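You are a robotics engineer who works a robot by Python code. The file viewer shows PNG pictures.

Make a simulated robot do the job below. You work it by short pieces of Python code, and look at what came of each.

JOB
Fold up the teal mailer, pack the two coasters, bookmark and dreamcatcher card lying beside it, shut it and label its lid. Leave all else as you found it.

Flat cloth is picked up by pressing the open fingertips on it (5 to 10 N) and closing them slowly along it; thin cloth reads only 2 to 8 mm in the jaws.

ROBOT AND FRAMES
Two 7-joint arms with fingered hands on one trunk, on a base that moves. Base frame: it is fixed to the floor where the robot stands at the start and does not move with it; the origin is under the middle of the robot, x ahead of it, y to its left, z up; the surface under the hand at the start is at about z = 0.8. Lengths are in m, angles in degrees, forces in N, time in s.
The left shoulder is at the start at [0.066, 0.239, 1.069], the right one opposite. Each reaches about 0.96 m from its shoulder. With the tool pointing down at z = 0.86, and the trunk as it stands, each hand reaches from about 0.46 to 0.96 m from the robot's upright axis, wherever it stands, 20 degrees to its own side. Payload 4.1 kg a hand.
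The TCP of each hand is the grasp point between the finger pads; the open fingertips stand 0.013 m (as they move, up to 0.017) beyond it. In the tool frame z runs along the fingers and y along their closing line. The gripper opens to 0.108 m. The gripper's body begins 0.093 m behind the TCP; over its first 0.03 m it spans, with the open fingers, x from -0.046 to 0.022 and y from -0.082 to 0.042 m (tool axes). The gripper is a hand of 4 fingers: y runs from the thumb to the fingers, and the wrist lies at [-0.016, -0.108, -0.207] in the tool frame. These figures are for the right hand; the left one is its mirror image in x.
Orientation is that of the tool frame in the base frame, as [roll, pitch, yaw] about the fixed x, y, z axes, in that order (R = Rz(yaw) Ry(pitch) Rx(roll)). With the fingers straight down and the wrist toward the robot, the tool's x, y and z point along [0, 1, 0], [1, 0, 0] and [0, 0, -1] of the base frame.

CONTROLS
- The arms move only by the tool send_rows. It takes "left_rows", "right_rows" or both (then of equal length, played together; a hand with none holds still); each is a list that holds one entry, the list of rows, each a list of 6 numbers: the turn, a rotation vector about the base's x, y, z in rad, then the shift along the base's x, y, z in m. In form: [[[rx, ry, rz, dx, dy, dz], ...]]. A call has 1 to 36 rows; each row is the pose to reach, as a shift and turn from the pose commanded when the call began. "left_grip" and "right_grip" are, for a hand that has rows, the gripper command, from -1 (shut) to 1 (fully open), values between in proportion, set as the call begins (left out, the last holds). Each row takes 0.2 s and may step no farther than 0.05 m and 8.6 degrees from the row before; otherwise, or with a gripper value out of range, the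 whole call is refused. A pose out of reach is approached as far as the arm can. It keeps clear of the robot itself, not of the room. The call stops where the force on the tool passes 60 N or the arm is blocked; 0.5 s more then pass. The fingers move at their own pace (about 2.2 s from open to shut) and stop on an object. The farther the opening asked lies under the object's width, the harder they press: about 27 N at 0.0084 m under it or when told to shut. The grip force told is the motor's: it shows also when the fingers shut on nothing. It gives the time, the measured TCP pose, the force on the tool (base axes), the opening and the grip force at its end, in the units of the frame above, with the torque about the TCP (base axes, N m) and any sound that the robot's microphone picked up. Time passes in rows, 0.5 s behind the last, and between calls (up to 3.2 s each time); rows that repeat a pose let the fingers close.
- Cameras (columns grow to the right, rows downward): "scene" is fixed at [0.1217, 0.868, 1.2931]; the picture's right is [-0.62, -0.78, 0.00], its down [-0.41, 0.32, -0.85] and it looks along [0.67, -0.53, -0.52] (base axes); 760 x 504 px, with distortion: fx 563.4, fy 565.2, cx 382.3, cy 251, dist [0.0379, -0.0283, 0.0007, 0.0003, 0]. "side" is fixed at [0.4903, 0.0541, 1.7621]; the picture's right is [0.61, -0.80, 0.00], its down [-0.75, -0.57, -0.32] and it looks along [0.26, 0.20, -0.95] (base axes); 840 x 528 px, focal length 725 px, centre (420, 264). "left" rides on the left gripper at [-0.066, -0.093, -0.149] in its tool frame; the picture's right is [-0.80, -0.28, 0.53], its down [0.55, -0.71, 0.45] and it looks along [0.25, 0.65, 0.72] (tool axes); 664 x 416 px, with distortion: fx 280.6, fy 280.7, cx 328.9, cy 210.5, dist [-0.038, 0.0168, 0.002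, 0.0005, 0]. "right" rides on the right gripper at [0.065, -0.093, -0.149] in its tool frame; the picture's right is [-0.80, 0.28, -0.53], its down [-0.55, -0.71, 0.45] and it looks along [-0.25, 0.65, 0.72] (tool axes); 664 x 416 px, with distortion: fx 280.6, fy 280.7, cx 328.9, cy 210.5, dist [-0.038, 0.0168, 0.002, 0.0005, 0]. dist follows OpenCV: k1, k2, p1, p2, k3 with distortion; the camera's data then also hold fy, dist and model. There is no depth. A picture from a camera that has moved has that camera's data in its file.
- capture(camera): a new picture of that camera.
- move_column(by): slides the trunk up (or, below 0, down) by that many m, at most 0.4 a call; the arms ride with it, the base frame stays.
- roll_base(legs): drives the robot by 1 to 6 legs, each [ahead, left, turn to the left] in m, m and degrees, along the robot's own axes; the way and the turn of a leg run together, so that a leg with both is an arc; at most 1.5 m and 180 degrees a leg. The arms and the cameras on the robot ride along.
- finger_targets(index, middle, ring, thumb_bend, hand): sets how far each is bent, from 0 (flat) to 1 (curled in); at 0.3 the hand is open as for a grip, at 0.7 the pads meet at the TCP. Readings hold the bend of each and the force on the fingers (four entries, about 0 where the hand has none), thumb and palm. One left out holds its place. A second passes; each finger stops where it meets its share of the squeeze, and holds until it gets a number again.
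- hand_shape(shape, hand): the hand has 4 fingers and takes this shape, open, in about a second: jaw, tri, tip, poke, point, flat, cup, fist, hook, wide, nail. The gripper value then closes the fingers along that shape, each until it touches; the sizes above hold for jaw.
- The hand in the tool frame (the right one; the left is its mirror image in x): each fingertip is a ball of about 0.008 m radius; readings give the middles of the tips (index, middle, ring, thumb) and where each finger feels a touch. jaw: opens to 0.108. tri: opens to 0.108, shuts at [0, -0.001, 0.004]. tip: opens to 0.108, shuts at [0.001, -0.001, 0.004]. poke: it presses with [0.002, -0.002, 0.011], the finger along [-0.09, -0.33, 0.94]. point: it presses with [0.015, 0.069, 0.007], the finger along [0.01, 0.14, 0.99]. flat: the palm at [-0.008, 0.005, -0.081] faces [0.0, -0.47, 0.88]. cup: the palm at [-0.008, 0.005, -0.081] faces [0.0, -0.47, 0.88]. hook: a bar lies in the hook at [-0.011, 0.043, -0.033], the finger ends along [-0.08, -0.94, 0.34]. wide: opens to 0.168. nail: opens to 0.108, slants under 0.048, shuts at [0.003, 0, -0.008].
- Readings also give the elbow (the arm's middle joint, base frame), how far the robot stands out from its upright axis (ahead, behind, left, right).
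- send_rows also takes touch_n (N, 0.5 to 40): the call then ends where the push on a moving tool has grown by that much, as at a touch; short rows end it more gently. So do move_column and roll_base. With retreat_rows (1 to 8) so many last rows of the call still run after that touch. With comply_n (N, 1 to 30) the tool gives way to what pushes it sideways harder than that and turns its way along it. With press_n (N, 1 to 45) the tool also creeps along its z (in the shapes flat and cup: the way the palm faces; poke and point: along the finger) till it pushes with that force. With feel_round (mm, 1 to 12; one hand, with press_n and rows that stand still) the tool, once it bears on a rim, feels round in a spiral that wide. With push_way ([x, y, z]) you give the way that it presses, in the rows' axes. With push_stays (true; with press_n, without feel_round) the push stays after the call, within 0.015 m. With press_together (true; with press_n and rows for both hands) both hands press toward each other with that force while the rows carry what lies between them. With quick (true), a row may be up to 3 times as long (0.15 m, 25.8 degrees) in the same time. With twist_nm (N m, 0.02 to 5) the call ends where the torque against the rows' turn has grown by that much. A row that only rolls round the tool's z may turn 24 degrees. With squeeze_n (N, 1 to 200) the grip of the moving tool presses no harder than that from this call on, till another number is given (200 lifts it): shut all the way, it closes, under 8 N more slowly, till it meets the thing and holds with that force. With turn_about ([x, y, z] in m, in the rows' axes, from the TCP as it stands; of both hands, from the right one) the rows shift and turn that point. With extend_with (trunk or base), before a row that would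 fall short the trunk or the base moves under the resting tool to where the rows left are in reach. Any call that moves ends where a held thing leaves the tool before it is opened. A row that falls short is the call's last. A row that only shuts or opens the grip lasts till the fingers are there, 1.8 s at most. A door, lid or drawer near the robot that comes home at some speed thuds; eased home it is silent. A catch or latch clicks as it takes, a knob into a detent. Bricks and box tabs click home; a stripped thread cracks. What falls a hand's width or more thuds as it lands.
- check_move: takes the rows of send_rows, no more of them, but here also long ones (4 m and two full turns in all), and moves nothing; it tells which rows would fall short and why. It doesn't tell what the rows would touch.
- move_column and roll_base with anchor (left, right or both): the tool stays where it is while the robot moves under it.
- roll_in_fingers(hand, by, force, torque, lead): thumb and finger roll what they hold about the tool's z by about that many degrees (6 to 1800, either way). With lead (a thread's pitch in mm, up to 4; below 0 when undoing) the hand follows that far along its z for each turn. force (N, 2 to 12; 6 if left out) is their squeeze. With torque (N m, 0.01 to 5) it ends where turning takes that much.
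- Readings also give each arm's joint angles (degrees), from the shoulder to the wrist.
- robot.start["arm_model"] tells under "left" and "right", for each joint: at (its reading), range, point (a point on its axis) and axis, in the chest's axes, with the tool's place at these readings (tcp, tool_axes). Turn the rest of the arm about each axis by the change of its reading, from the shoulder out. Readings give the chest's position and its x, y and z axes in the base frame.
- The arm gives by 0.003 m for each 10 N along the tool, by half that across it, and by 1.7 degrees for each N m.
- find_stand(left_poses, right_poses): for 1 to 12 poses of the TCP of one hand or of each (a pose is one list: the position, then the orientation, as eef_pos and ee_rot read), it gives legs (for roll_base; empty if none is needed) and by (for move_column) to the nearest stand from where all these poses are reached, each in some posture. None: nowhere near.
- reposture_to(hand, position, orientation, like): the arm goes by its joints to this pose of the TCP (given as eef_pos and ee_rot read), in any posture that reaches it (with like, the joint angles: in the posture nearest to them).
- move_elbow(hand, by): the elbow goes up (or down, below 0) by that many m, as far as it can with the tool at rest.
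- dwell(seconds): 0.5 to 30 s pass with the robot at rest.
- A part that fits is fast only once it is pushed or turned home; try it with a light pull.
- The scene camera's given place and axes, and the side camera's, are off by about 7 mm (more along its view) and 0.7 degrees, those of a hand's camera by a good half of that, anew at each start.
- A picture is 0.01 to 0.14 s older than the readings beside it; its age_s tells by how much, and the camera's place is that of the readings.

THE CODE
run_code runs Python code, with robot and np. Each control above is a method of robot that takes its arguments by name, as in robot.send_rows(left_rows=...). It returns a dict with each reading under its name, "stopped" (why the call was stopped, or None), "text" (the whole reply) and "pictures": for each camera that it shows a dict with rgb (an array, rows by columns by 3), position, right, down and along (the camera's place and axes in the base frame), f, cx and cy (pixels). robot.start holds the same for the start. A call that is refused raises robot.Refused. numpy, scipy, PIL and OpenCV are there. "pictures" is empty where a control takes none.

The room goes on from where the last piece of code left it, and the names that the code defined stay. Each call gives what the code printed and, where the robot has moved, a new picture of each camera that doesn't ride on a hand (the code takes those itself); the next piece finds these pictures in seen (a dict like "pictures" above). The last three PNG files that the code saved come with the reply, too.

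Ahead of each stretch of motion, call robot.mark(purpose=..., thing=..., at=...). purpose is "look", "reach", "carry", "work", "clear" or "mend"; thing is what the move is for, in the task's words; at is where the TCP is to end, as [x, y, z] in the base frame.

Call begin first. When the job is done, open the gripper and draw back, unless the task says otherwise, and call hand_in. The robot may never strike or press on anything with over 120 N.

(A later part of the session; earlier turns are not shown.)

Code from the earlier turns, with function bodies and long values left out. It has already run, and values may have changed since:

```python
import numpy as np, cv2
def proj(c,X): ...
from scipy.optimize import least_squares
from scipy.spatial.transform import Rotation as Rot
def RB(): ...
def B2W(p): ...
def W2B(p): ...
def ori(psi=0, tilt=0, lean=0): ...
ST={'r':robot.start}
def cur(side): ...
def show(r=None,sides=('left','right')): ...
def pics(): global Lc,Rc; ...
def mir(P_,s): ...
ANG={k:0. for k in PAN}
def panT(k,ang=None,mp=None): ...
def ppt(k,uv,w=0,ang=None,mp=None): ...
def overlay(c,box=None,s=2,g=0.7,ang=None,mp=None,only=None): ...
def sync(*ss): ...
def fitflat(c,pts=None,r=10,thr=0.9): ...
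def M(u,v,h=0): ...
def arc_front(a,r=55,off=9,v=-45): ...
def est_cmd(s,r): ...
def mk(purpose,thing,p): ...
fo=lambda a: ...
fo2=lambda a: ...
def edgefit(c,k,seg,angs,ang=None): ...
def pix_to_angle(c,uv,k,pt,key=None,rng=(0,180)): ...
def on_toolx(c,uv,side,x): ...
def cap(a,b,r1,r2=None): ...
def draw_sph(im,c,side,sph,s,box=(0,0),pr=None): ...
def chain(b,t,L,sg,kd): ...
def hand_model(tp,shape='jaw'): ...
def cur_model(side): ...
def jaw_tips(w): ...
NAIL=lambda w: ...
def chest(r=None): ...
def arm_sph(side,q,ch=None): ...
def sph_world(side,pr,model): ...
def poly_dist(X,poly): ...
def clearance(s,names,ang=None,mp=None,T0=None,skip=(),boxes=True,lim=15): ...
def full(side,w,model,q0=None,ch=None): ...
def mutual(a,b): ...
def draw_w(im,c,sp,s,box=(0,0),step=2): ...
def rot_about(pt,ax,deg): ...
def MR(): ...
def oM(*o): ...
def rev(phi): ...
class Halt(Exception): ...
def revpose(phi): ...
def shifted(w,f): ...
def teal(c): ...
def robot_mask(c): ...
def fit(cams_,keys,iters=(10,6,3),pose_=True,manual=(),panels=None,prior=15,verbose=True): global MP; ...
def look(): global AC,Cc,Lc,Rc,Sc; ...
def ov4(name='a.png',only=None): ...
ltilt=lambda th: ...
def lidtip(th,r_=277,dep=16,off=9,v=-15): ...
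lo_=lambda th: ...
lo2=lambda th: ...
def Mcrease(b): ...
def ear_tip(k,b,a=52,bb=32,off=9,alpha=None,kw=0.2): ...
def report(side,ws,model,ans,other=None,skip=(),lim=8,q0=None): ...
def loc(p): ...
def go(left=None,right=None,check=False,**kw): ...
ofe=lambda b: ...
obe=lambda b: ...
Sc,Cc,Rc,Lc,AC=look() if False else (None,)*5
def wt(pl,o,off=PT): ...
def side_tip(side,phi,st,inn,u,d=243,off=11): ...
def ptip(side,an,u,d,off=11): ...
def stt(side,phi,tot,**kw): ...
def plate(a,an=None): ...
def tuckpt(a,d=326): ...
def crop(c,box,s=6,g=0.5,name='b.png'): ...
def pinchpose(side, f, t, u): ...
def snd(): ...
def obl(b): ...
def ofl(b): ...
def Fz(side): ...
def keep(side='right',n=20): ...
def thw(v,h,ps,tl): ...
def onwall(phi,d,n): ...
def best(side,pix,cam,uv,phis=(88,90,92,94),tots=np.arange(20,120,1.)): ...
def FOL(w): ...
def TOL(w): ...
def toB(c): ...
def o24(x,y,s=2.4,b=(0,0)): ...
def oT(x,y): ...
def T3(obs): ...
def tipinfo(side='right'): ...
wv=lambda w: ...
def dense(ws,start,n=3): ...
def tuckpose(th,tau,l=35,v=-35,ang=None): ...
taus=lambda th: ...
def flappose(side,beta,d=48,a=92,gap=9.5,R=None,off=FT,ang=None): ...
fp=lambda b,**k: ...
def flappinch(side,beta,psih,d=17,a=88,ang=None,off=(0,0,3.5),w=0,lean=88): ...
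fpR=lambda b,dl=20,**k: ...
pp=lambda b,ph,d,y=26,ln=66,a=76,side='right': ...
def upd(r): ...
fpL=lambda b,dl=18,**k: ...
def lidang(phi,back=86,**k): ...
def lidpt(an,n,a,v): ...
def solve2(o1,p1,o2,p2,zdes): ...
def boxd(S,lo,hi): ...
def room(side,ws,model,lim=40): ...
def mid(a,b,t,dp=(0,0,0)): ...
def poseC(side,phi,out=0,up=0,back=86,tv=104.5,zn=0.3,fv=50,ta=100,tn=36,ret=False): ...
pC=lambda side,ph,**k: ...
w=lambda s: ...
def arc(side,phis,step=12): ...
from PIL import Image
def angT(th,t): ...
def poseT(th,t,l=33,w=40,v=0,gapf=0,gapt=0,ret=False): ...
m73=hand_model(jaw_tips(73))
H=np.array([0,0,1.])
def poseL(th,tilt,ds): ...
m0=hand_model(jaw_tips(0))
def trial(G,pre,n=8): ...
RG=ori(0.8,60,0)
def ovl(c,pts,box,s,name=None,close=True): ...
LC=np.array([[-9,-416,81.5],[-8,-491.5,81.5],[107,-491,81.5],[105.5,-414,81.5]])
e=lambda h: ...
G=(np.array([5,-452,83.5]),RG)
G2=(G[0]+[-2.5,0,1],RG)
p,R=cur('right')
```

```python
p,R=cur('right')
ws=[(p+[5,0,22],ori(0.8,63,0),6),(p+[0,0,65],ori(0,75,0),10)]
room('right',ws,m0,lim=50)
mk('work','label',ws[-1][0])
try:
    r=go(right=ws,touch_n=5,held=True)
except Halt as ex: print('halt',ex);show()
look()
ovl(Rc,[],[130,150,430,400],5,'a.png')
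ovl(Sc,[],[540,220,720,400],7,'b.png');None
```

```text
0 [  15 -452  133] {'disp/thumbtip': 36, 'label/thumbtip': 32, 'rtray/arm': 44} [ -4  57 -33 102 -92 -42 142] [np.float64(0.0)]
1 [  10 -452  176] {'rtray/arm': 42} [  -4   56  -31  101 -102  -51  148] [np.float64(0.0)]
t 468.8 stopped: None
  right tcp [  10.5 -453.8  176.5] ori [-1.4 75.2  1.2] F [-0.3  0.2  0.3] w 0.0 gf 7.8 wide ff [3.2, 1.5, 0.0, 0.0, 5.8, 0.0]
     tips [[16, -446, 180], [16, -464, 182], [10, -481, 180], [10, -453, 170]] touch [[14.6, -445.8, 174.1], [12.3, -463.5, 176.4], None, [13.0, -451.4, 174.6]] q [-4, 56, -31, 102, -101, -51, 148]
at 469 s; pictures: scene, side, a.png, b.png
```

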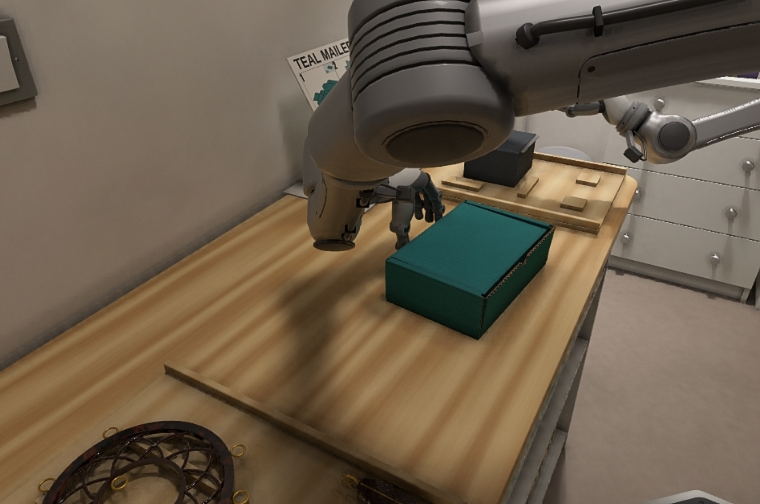

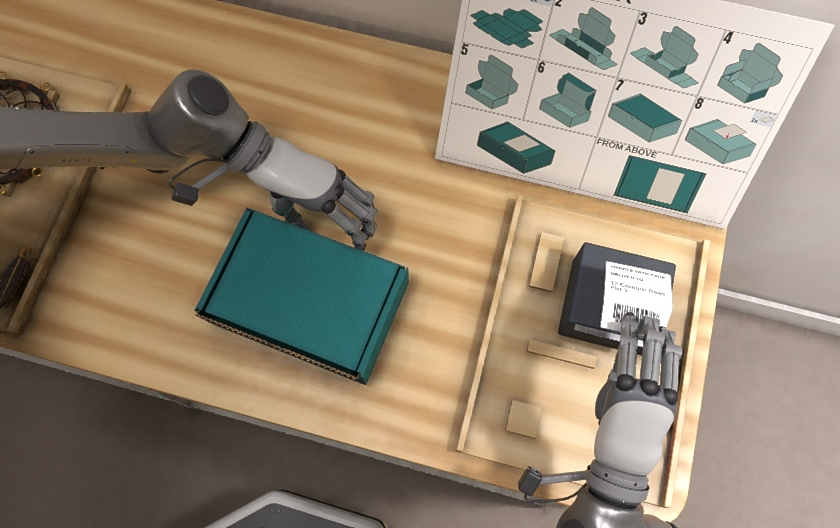

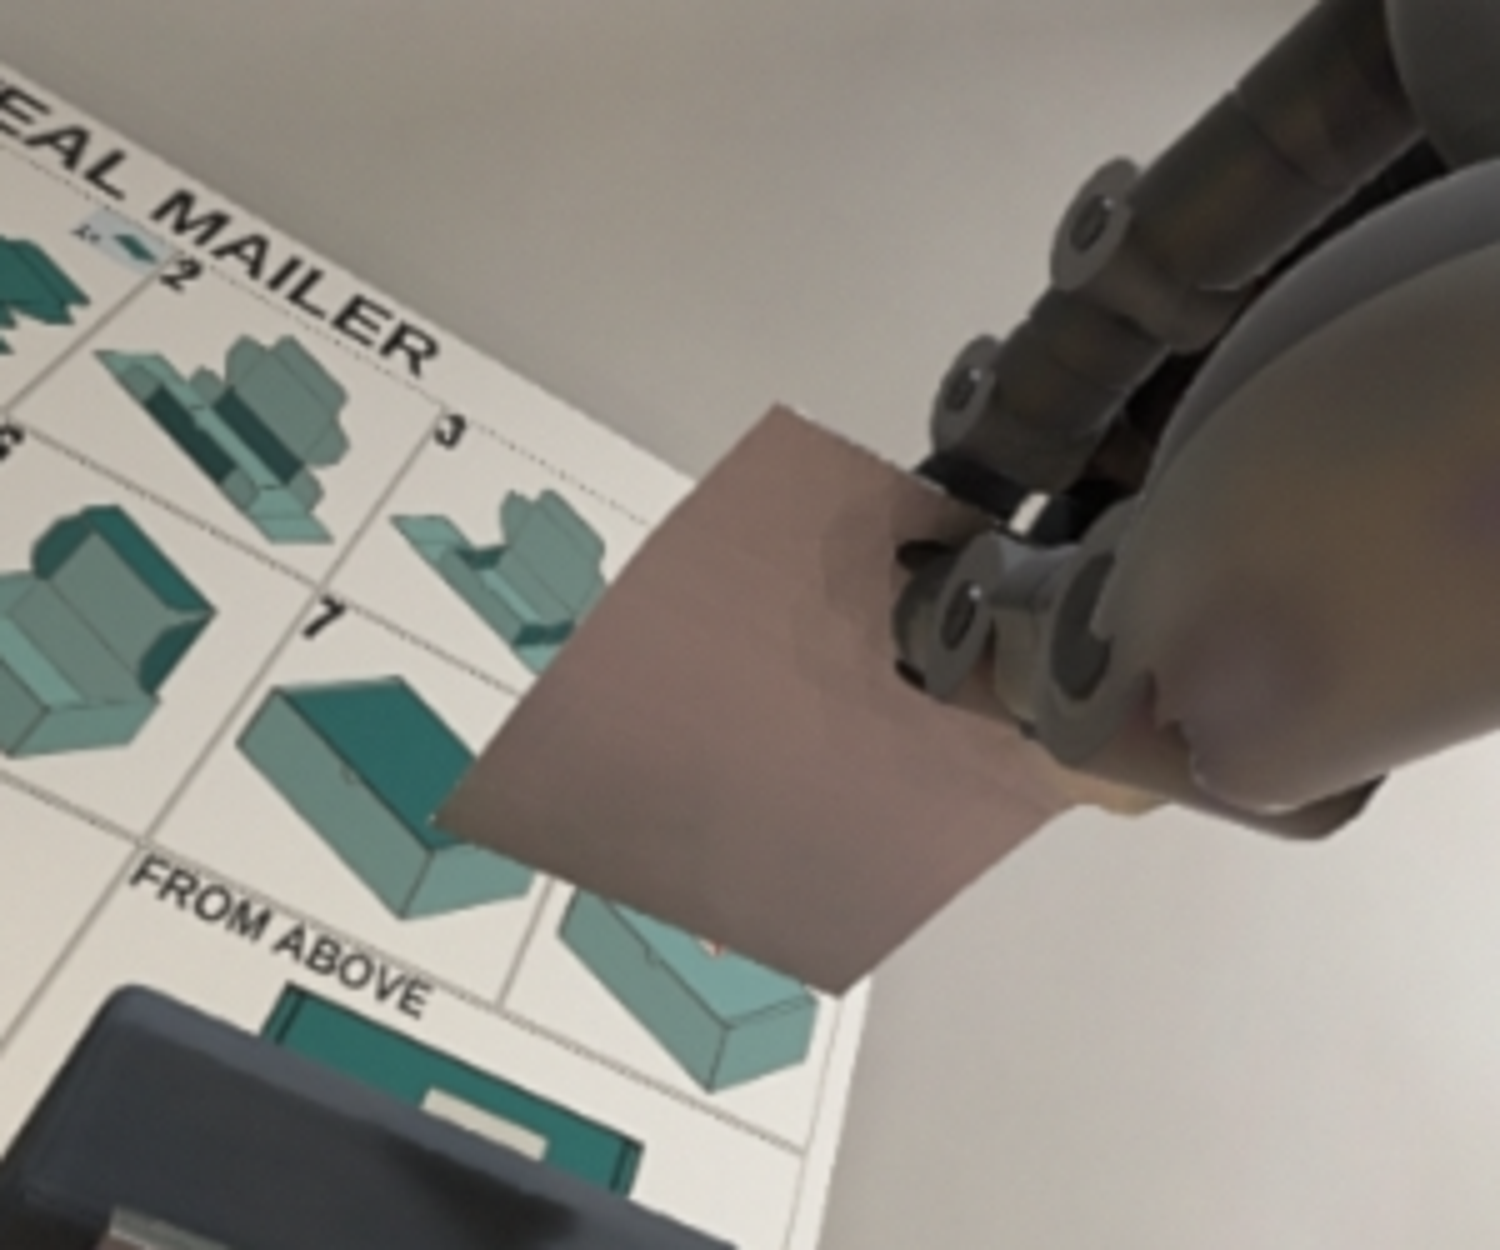

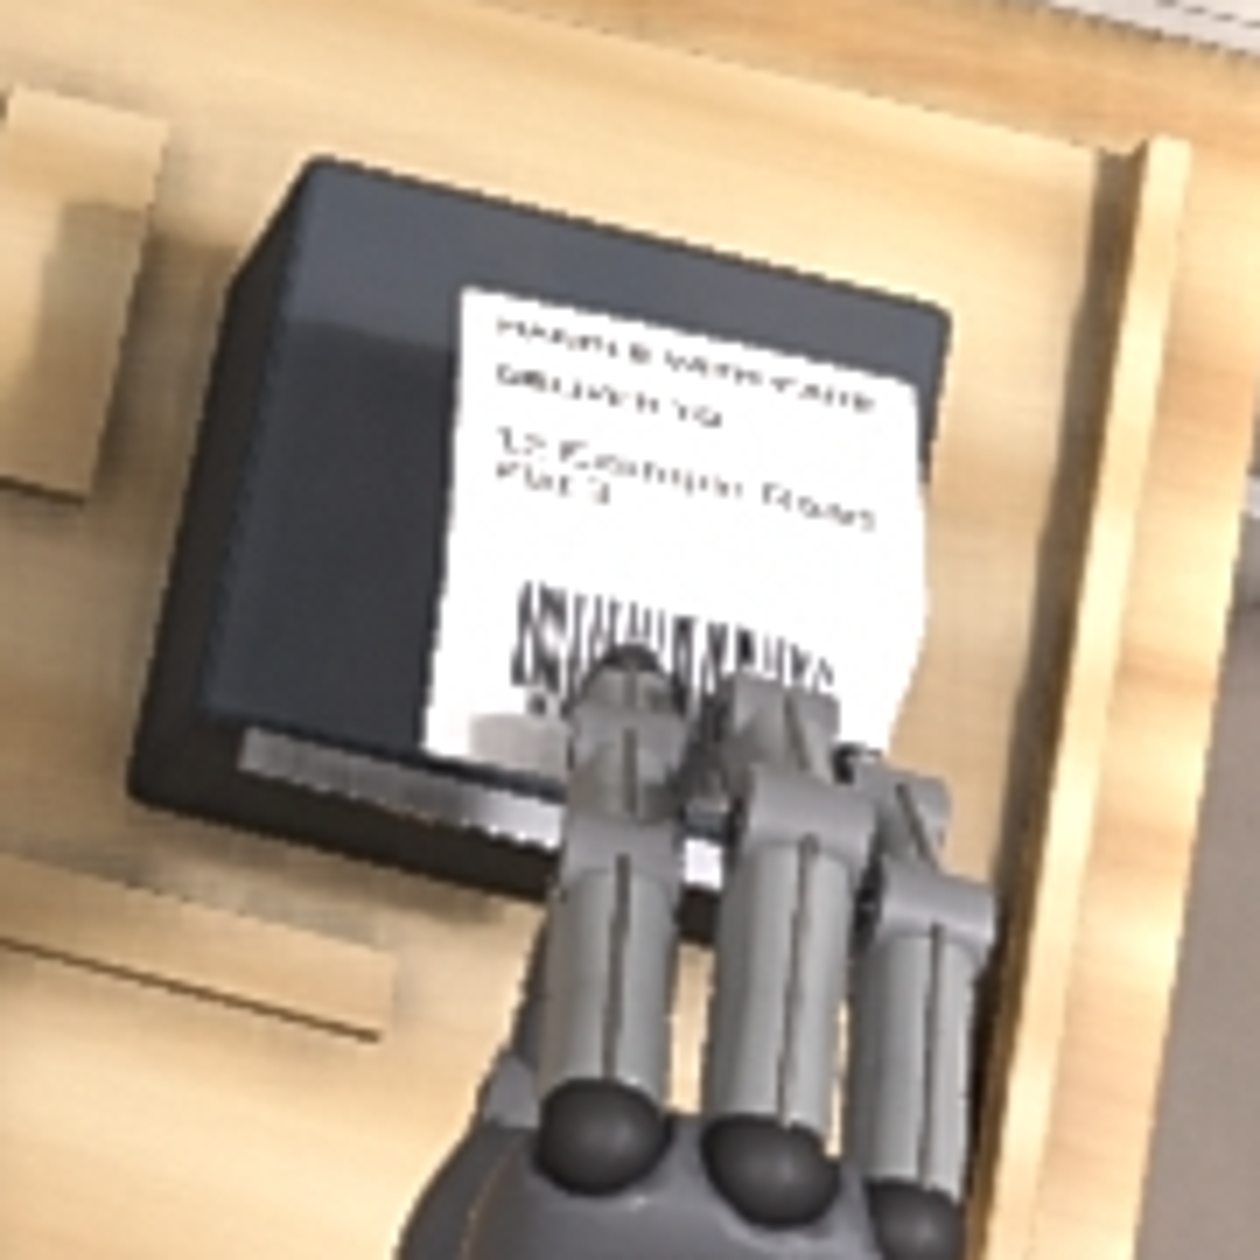

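```python
def px(p,box,s): return (np.array(p,float)+.5)/s-.5+box
def tri(obs):
    f=lambda X:np.concatenate([(proj(c,B2W(X/1000))[0]-uv)*(1 if c['f']>400 else 1) for c,uv in obs])
    so=least_squares(f,np.array(cur('right')[0])+[40,0,-20]);return so.x,np.abs(so.fun).max()
LH={}
for k,a,b in (('nl',(778,402),(420,750)),('fl',(432,822),(463,288)),('fr',(838,997),(917,385))):
    X,er=tri([(Rc,px(a,[130,150],5)),(Sc,px(b,[540,220],7))]);LH[k]=X;print(k,X.round(1),round(er,2))
print(np.linalg.norm(LH['fl']-LH['fr']),np.linalg.norm(LH['fl']-LH['nl']))
print([k for k in ST['r'] if k.startswith('right')])
```

```text
nl [  -1.3 -417.4  177.9] 1.31
fl [  97.1 -419.3  123.5] 1.09
fr [  98.6 -494.9  127.3] 0.12
75.70411740509049 112.43293789603308
['right_eef_pos', 'right_ee_rot', 'right_contact_force', 'right_wrist_torque', 'right_gripper_width', 'right_gripper_force', 'right_shape', 'right_bend', 'right_finger forces', 'right_fingertips', 'right_touch', 'right_joint angles', 'right_elbow', "right joints allow a turn about the tool's z of"]
at 469 s; pictures: none, as the robot has not moved
```

```python
r=ST['r'];pM=W2B(np.array(r['right_eef_pos']))*1000;RM=RB().T@Rot.from_euler('xyz',r['right_ee_rot'],degrees=True).as_matrix()
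LT={k:RM.T@(v-pM) for k,v in LH.items()};print({k:v.round(1) for k,v in LT.items()})
MP=np.array([-17.7,-60.6,-6.45]);U=MR()[:,0];V=MR()[:,1]
ed=LH['fl']-LH['fr'];ed/=np.linalg.norm(ed)
Rl=Rot.align_vectors([V],[ed])[0].as_matrix()@RM
fm=(LT['fl']+LT['fr'])/2
tgt=M(57.5,-20,0);tgt[2]=70.3
HV=(tgt+[0,0,12]-Rl@fm,Rl);print(loc(HV[0]),'nl local',loc(HV[0]+Rl@LT['nl']),'fl',loc(HV[0]+Rl@LT['fl']))
s0=cur('right');m1=mid(s0,HV,.7,(-12,0,22))
sL=cur('left');RL=oM(-90,0,0);m34=hand_model(jaw_tips(34))
def Lp(u,v,h,R=RL): p=M(u,v,0);p[2]=h;return (p,R)
l1=(sL[0]+8*U+[0,0,45],sL[1]);l2=Lp(88,-15,125)
room('right',dense([m1,HV],s0,3),m0,lim=50)
report('left',dense([l1,l2],sL,2)+[Lp(42,-20,84)],m73,ANG,other=full('right',HV,m0),lim=15)
report('right',[HV,(HV[0]-11*U-[0,0,38],Rl)],m0,ANG,other=full('left',Lp(42,-20,84),m34),lim=25)
go(left=[l1,l2],right=[m1,HV],check=True)
```

```text
{'nl': array([ 36.3,  -1.9, -11.9]), 'fl': array([ 34.6, -29.3,  97.2]), 'fr': array([-41. , -24.9,  97.8])}
[-29.9 -17.5 133.3] nl local [-41.   19.  136.5] fl [57.5 17.9 82.3]
0 [  -7 -365  174] {'rtray/arm': 37, 'table/arm': 39} [  -4   44  -35  107 -101  -51  131] [np.float64(0.0)]
1 [ -25 -277  171] {'rtray/arm': 43, 'table/arm': 36} [  -4   32  -40  108 -103  -52  119] [np.float64(0.0)]
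2 [ -43 -188  168] {'table/arm': 43} [  -4   19  -46  105 -107  -56  110] [np.float64(0.0)]
3 [ -45 -150  157] {'table/arm': 38} [  -3   14  -48  101 -110  -58  110] [np.float64(0.0)]
4 [ -47 -113  145] {'table/arm': 35} [  -2    9  -50   95 -113  -61  110] [np.float64(0.0)]
5 [-49 -75 133] {'table/arm': 34} [  -1    4  -52   89 -116  -64  110] [np.float64(0.0)]
0 [ 74 -69  73] {'indextip/back': 8, 'thumb/back': 6, 'thumbtip/back': 4, 'indextip/lid': 8, 'thumb/lid': 7, 'thumbtip/lid': 6} ('index', 'indextip', 99) [70 41 78] 
1 [ 78 -70  95] {'thumbtip/back': 11, 'thumbtip/lid': 12} ('index', 'middletip', 103) [71 41 80] 
2 [ 73 -78 110] {} ('index', 'middletip', 96) [76 36 84] 
3 [ 68 -85 125] {} ('index', 'ringtip', 91) [80 31 89] 
4 [ 22 -85  84] {'ringtip/back': 7, 'indextip/lid': 1, 'middletip/lid': 0, 'ringtip/lid': 4, 'thumbtip/lid': 2} ('index', 'ringtip', 41) [88 23 89] 
0 [-49 -75 133] {} ('ringtip', 'index', 40) [ 89 -64 110] 
1 [-60 -73  95] {'thumb/front': 5, 'thumbtip/front': 18, 'indextip/lid': 24, 'middletip/lid': 23, 'ringtip/lid': 24, 'thumb/lid': 5, 'thumbtip/lid': 7, 'thumb/tuck': 7, 'thumbtip/tuck': 13} ('ringtip', 'index', 55) [ 83 -68 116] 
10 rows: every row is in reach
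at 469 s; pictures: scene, side
```

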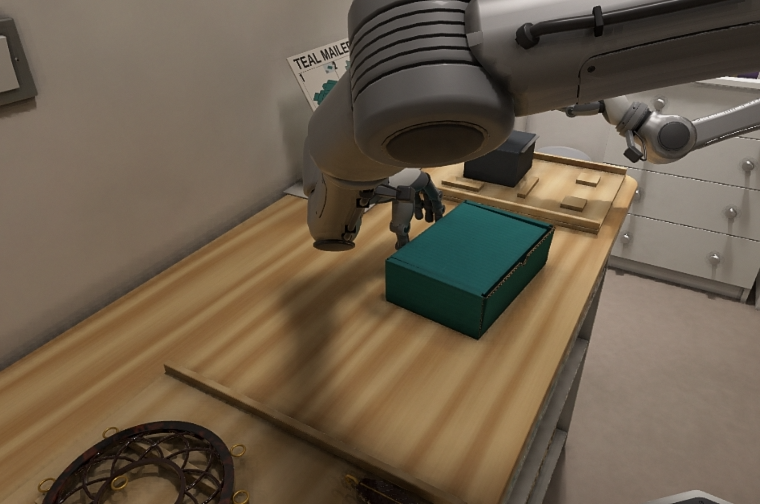

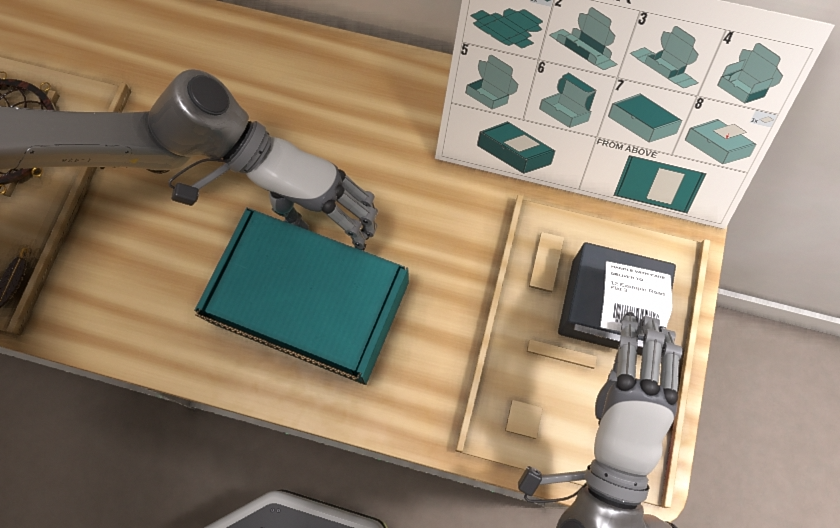

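```python
HV=(tgt+[0,0,16]-Rl@fm,Rl);m1=mid(s0,HV,.7,(-22,0,22))
mk('carry','label',HV[0])
r=go(left=[l1,l2],right=[(*m1,30),(*HV,20)],lg=34,held=True)
look()
fit(AC,[],iters=(4,3,2),pose_=True)
r=ST['r'];pM=W2B(np.array(r['right_eef_pos']))*1000;RM=RB().T@Rot.from_euler('xyz',r['right_ee_rot'],degrees=True).as_matrix()
pred=[pM+RM@LT[k] for k in LT]
goal=[M(u,v,0)*[1,1,0]+[0,0,70-(57-u)*.026] for u,v in((57.5,18),(57.5,-58),(-56.5,18),(-56.5,-58))]
pp=[(pred,(255,0,0)),(goal,(255,255,0))]
ovl(Sc,pp,[190,190,430,400],6,'a.png');ovl(Cc,pp,[380,140,600,310],7,'b.png')
Image.fromarray(np.vstack([ovl(Rc,pp,[130,150,430,400],4),ovl(Lc,pp,[230,130,530,380],4)])).save('c.png')
```

```text
t 473.3 stopped: None
  left tcp [ 66.3 -85.5 126. ] ori [-96.3  -0.1   0.1] F [-0.6  0.6 -0.4] w 0.036 gf 0.0 jaw ff [0.0, 0.0, 0.0, 0.0, 0.0, 0.0]
     tips [[55, -110, 121], [73, -111, 122], [90, -115, 125], [72, -59, 123]] touch None q [92, 39, -121, 82, -15, 30, 90]
  right tcp [-49.7 -72.9 136.6] ori [-17.5  74.8  10.3] F [-0.1  0.3  0.4] w 0.0 gf 8.2 wide ff [3.1, 1.6, 0.1, 0.0, 4.6, 0.1]
     tips [[-44, -66, 140], [-45, -83, 142], [-54, -100, 139], [-50, -72, 130]] touch [[-44.7, -66.0, 135.0], [-47.8, -82.8, 136.1], None, [-47.2, -70.7, 134.6]] q [0, 5, -53, 90, -114, -64, 109]
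MP [-17.9 -60.1  -6.4] {} n 885 med 0.48
at 473 s; pictures: scene, side, a.png, b.png, c.png
```

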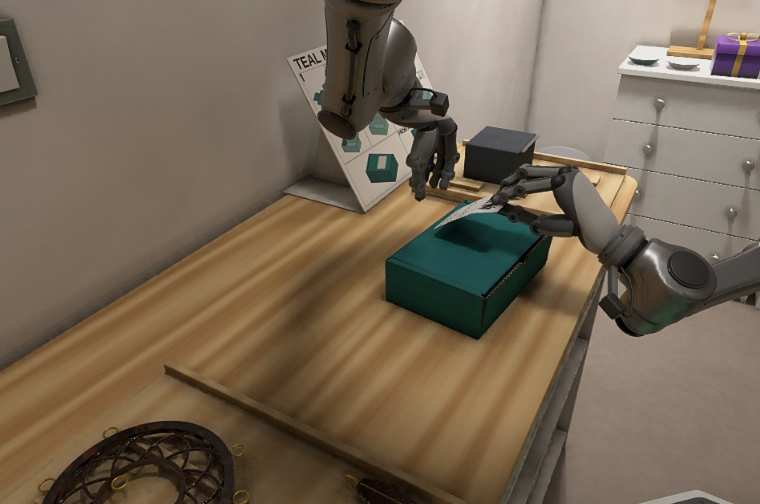

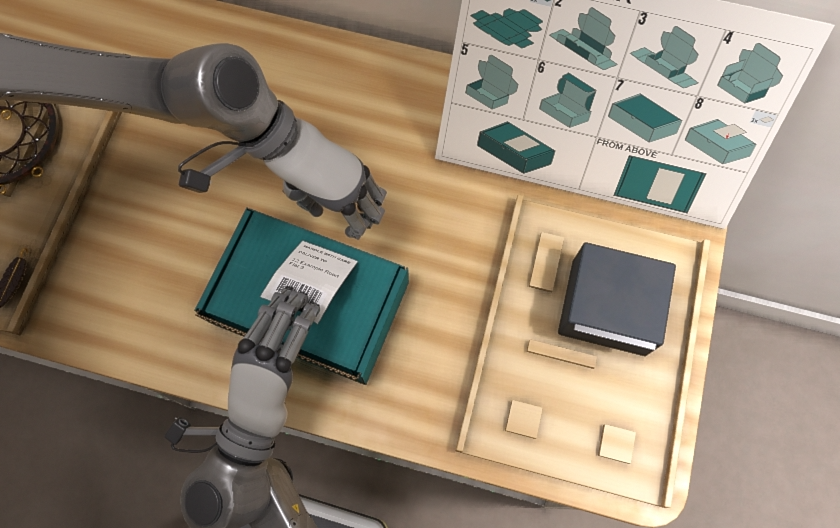

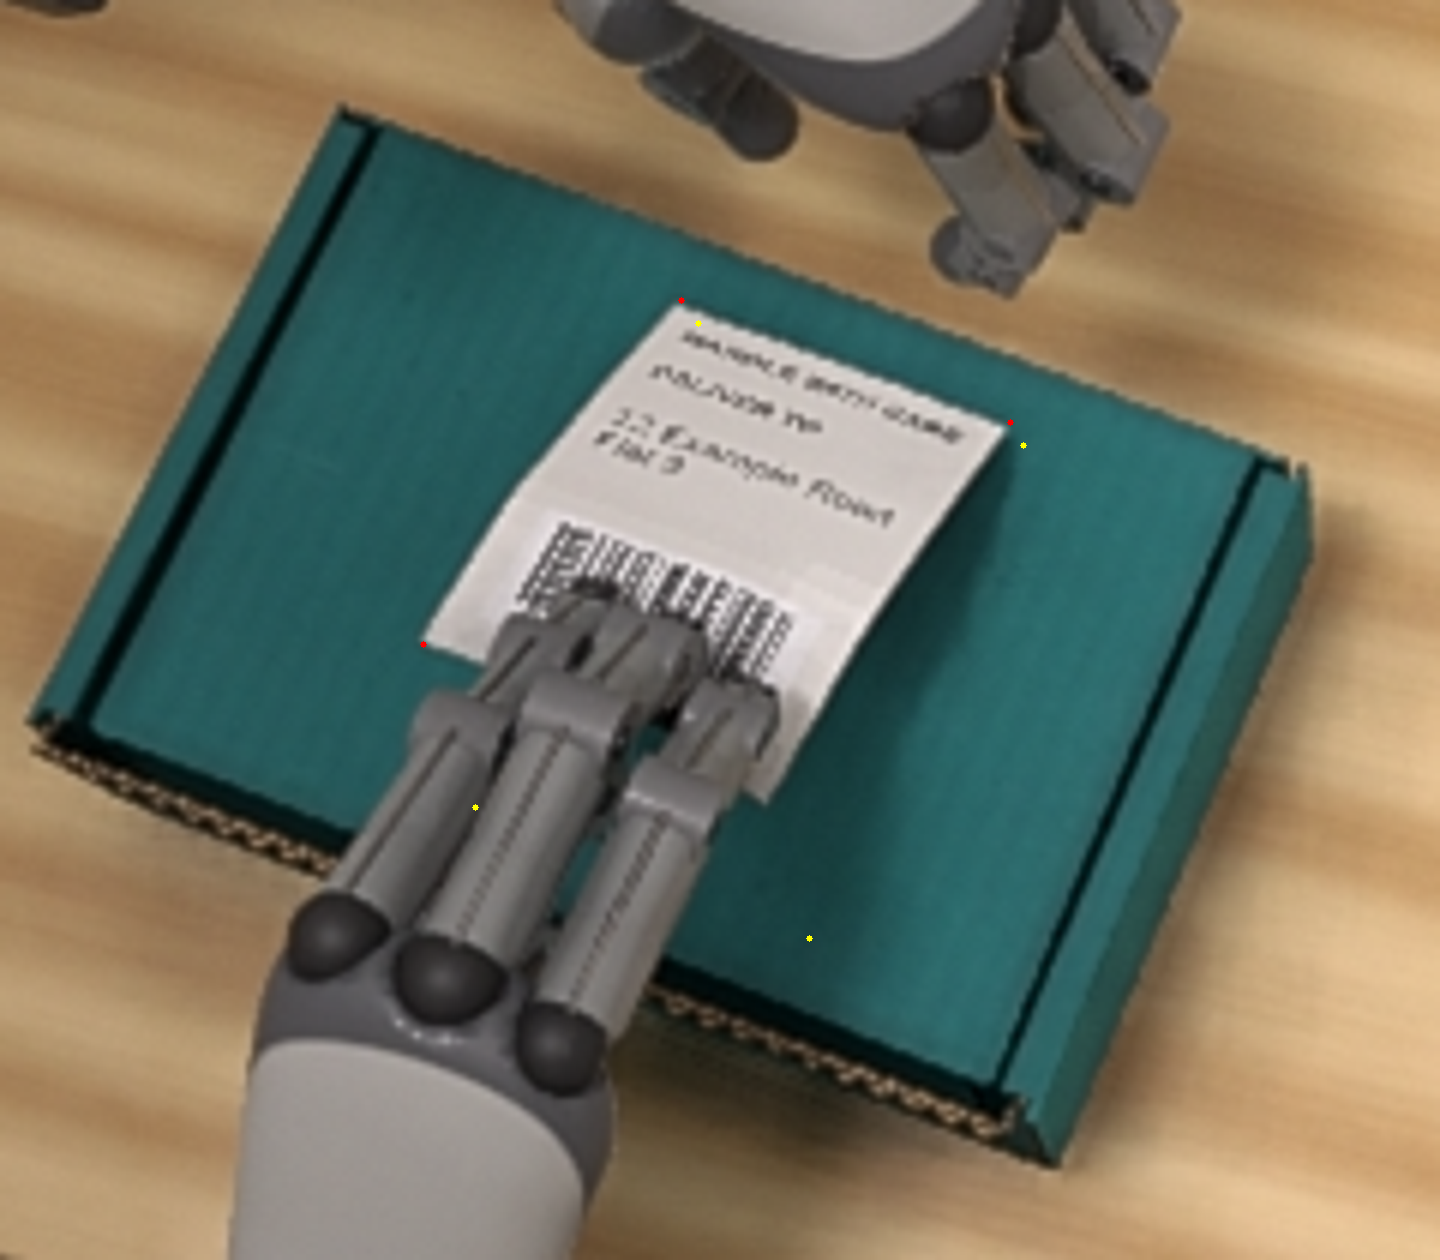

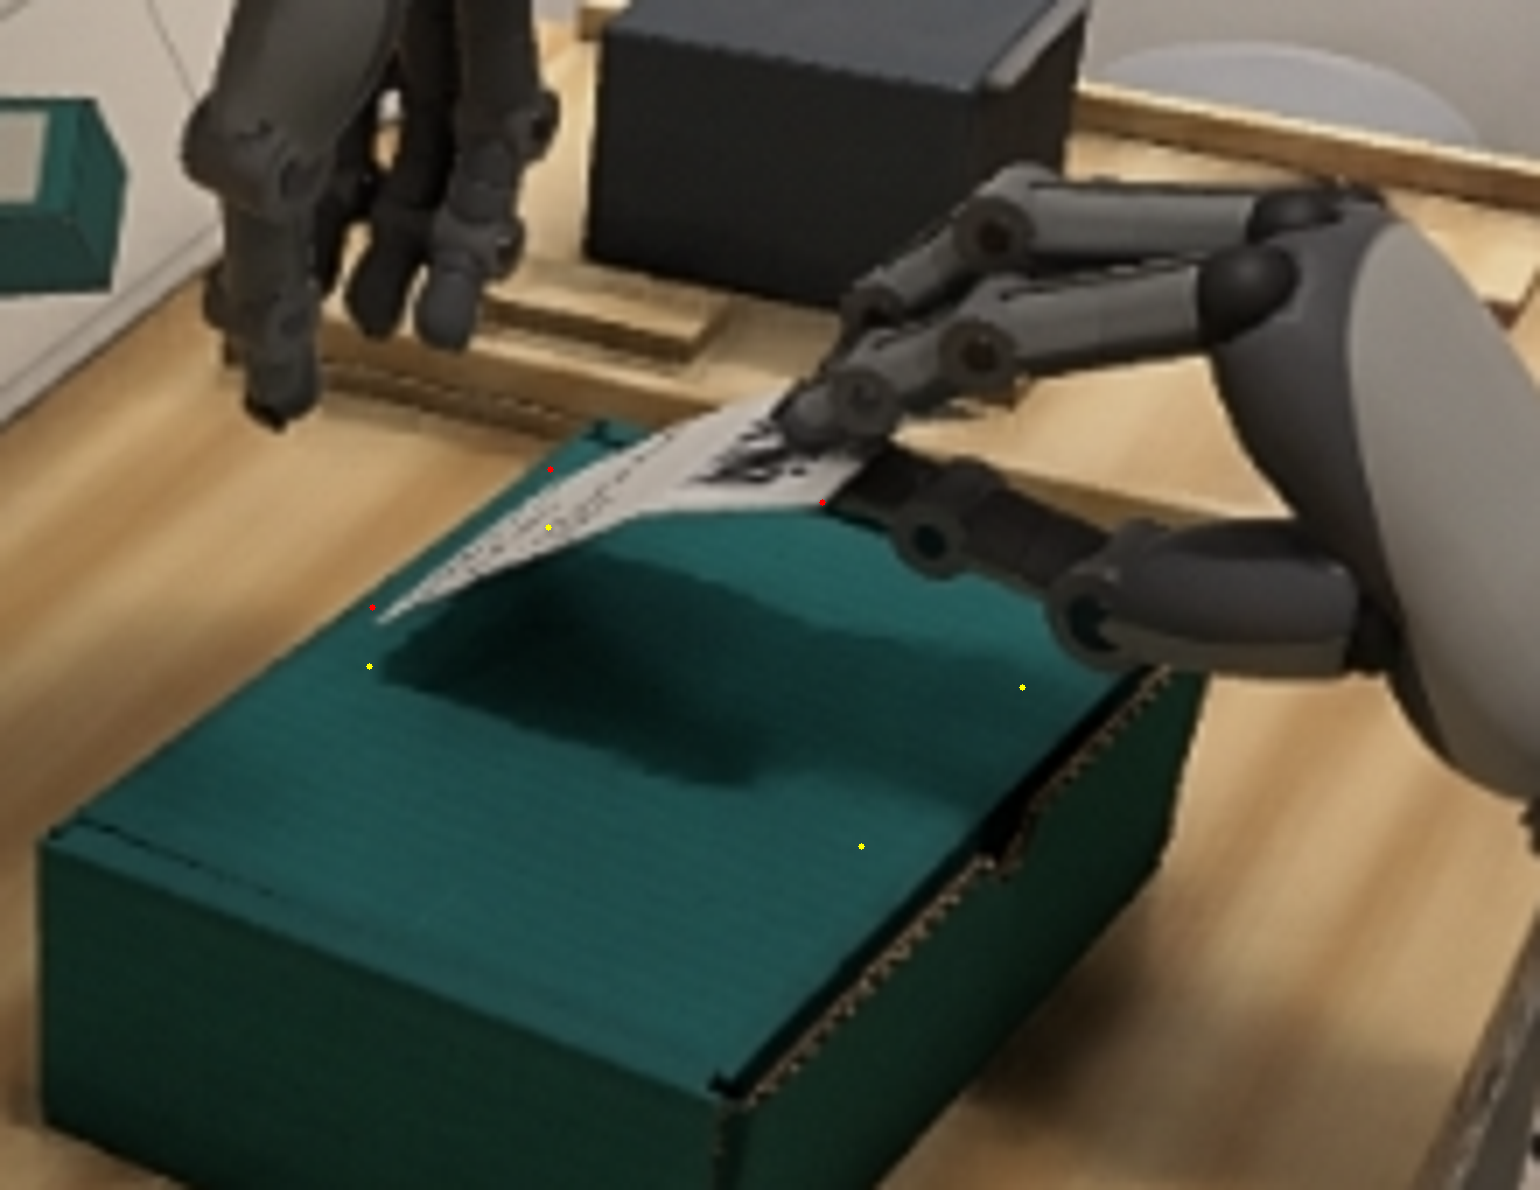

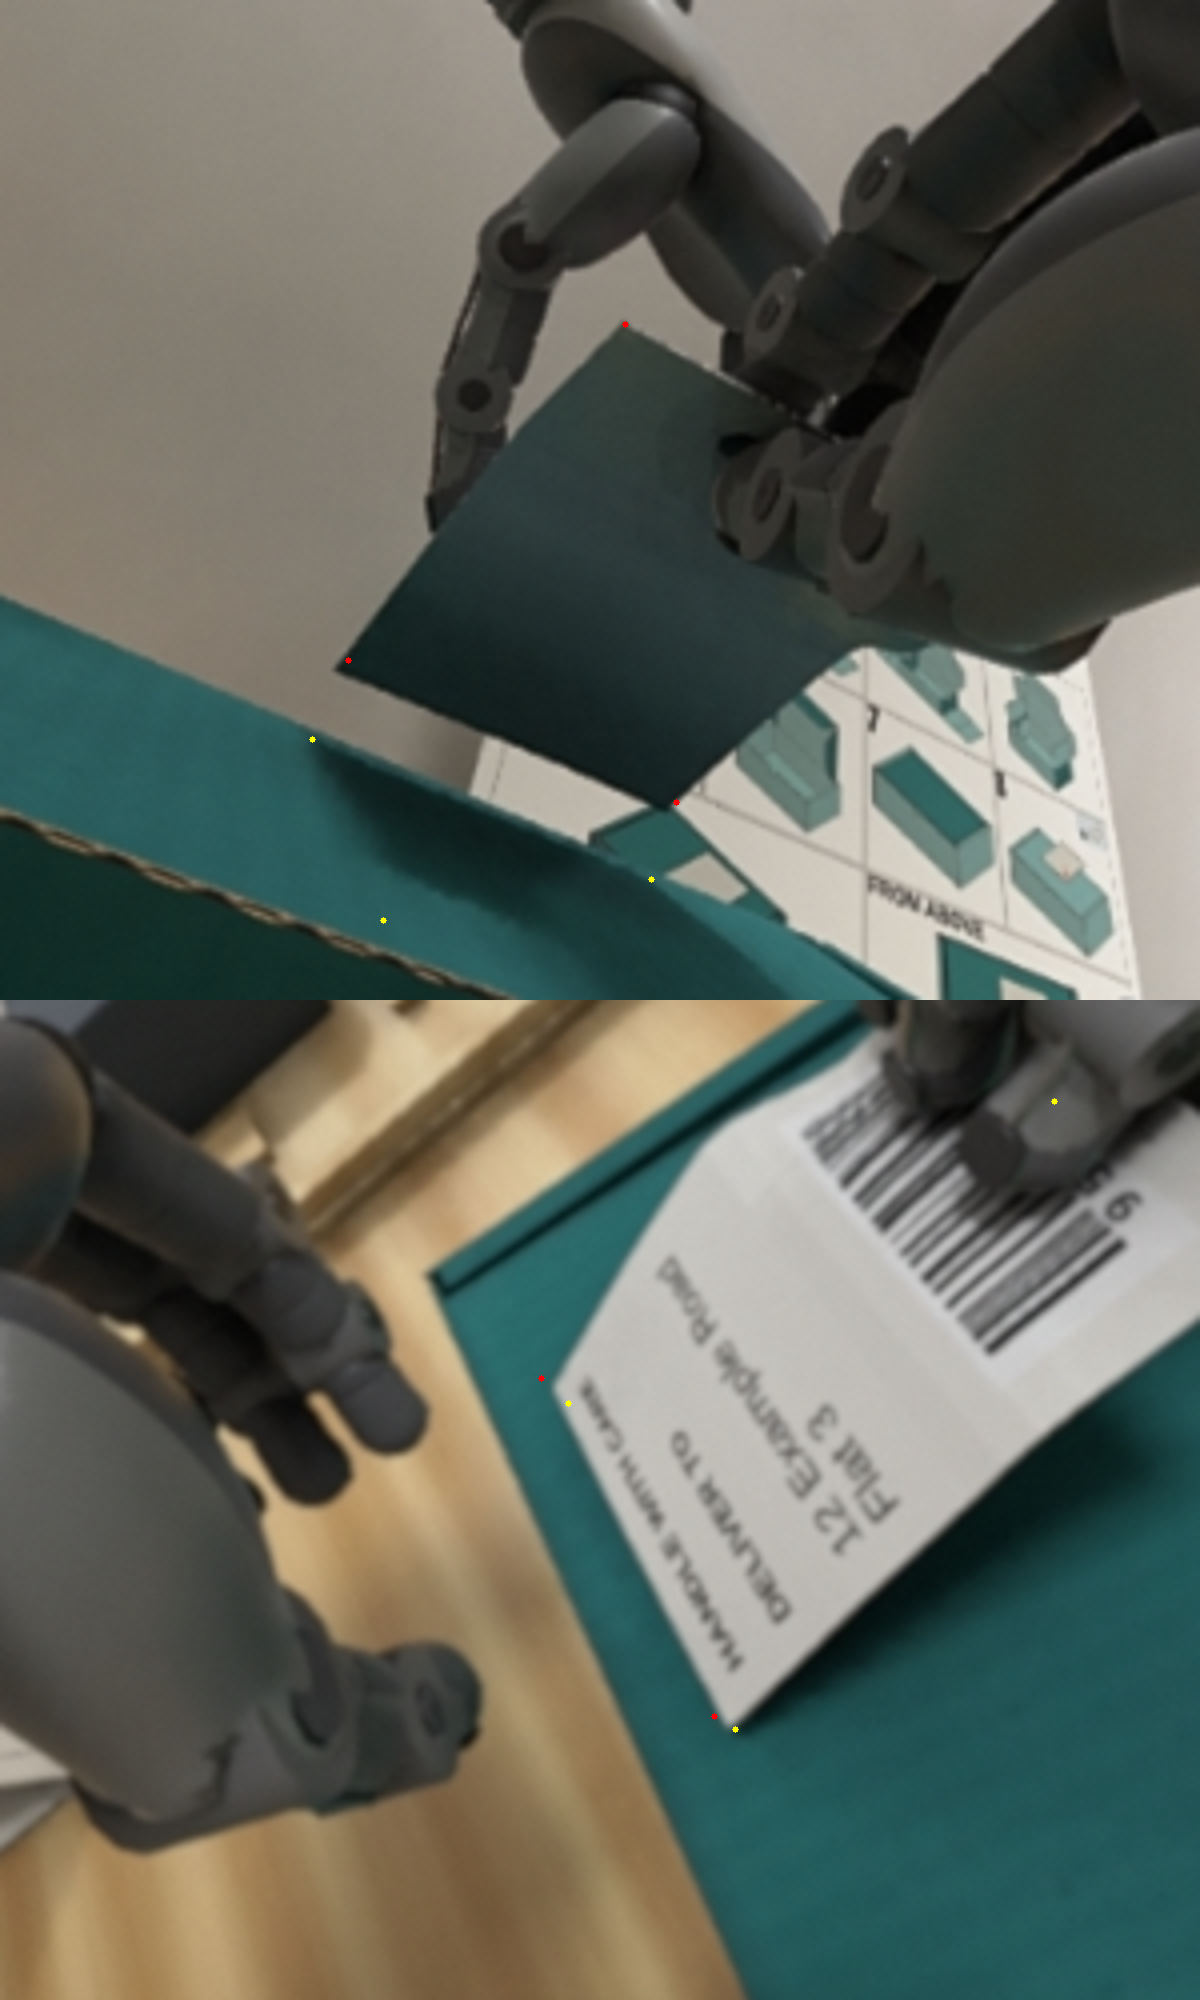

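```python
S_=lambda p:(Sc,px(p,[190,190],6));C_=lambda p:(Cc,px(p,[380,140],7));R_=lambda p:(Rc,px(p,[130,150],4));L_=lambda p:(Lc,px((p[0],p[1]-1000),[230,130],4))
ob={'fl':[S_((675,305)),C_((377,625)),R_((333,669)),L_((730,1730))],'fr':[S_((1008,430)),R_((672,808)),L_((552,1388))],'nl':[S_((425,645)),C_((822,505)),R_((623,323))]}
for k,o in ob.items():
    X,er=tri(o);LH[k]=X;print(k,loc(X).round(1),round(er,2))
def onh(c,uv,h):
    so=least_squares(lambda x:proj(c,B2W(np.array([x[0],x[1],h])/1000))[0]-uv,[0,-60]);return loc([*so.x,h]).round(1)
for n,p_ in (('bl',(341,103)),('br',(1305,464)),('fl',(26,718)),('fr',(1020,1100)),('lid fl',(90,735)),('lid fr',(995,1082)),('lid bl',(385,125)),('lid br',(1255,455))):print(n,onh(*S_(p_),70))
print(loc(cur('right')[0]),loc(pM))
```

```text
fl [55.8 21.1 82.3] 0.95
fr [ 56.2 -55.4  83.4] 1.19
nl [-41.5  20.5 139.5] 0.51
bl [ 75.9 112.   70. ]
br [  75.6 -115.6   70. ]
fl [-73.9 112.8  70. ]
fr [ -71.9 -112.1   70. ]
lid fl [-72.3  98.7  70. ]
lid fr [ -70.4 -105.9   70. ]
lid bl [ 74.7 100.8  70. ]
lid br [  73.6 -104.9   70. ]
[-29.7 -17.9 137.3] [-30.2 -16.2 136.6]
at 473 s; pictures: none, as the robot has not moved
```

```python
p,R=cur('right');U=MR()[:,0];V=MR()[:,1]
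a=p+1.5*U-3*V
Rt=Rot.from_rotvec(V*np.radians(3)).as_matrix()@R
print((Rt[:,2]@H),R[:,2]@H)
ws=[(a-6*H,R,5),(a-13*H,R,4),(a-26*H-6*U,mid((a,R),(a,Rt),.5)[1],6),(a-39*H-9.5*U,Rt,6)]
report('right',ws[-1:],m0,ANG,lim=25);room('right',ws[-1:],m0,lim=60)
mk('carry','label',ws[-1][0])
r=go(right=ws,held=True,touch_n=5)
look()
pp=[(goal,(255,255,0))]
ovl(Sc,pp,[190,190,430,400],6,'a.png');ovl(Cc,pp,[380,140,600,310],7,'b.png')
Image.fromarray(np.vstack([ovl(Rc,pp,[130,150,430,400],4),ovl(Lc,pp,[230,130,530,380],4)])).save('c.png')
```

```text
-0.30333246063094427 -0.2530495121272082
0 [-58 -77  98] {'thumb/front': 10, 'thumbtip/front': 23, 'thumb/lid': 9, 'thumbtip/lid': 10, 'thumb/tuck': 11, 'thumbtip/tuck': 18}  [ 86 -66 112] 
0 [-58 -77  98] {'table/arm': 47} [  -1    5  -53   86 -114  -66  112] [np.float64(0.0)]
t 475.8 stopped: None
  right tcp [-59.  -74.1  98.2] ori [-16.6  72.    9.4] F [-0.2 -0.  -0.2] w 0.0002 gf 8.1 wide ff [3.2, 1.8, 0.1, 0.0, 4.8, 0.1]
     tips [[-53, -67, 101], [-56, -85, 104], [-63, -101, 100], [-59, -73, 91]] touch [[-54.2, -65.9, 95.8], [-57.6, -84.6, 97.2], None, [-56.3, -72.8, 96.8]] q [-2, 5, -54, 87, -114, -66, 112]
at 476 s; pictures: scene, side, a.png, b.png, c.png
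```

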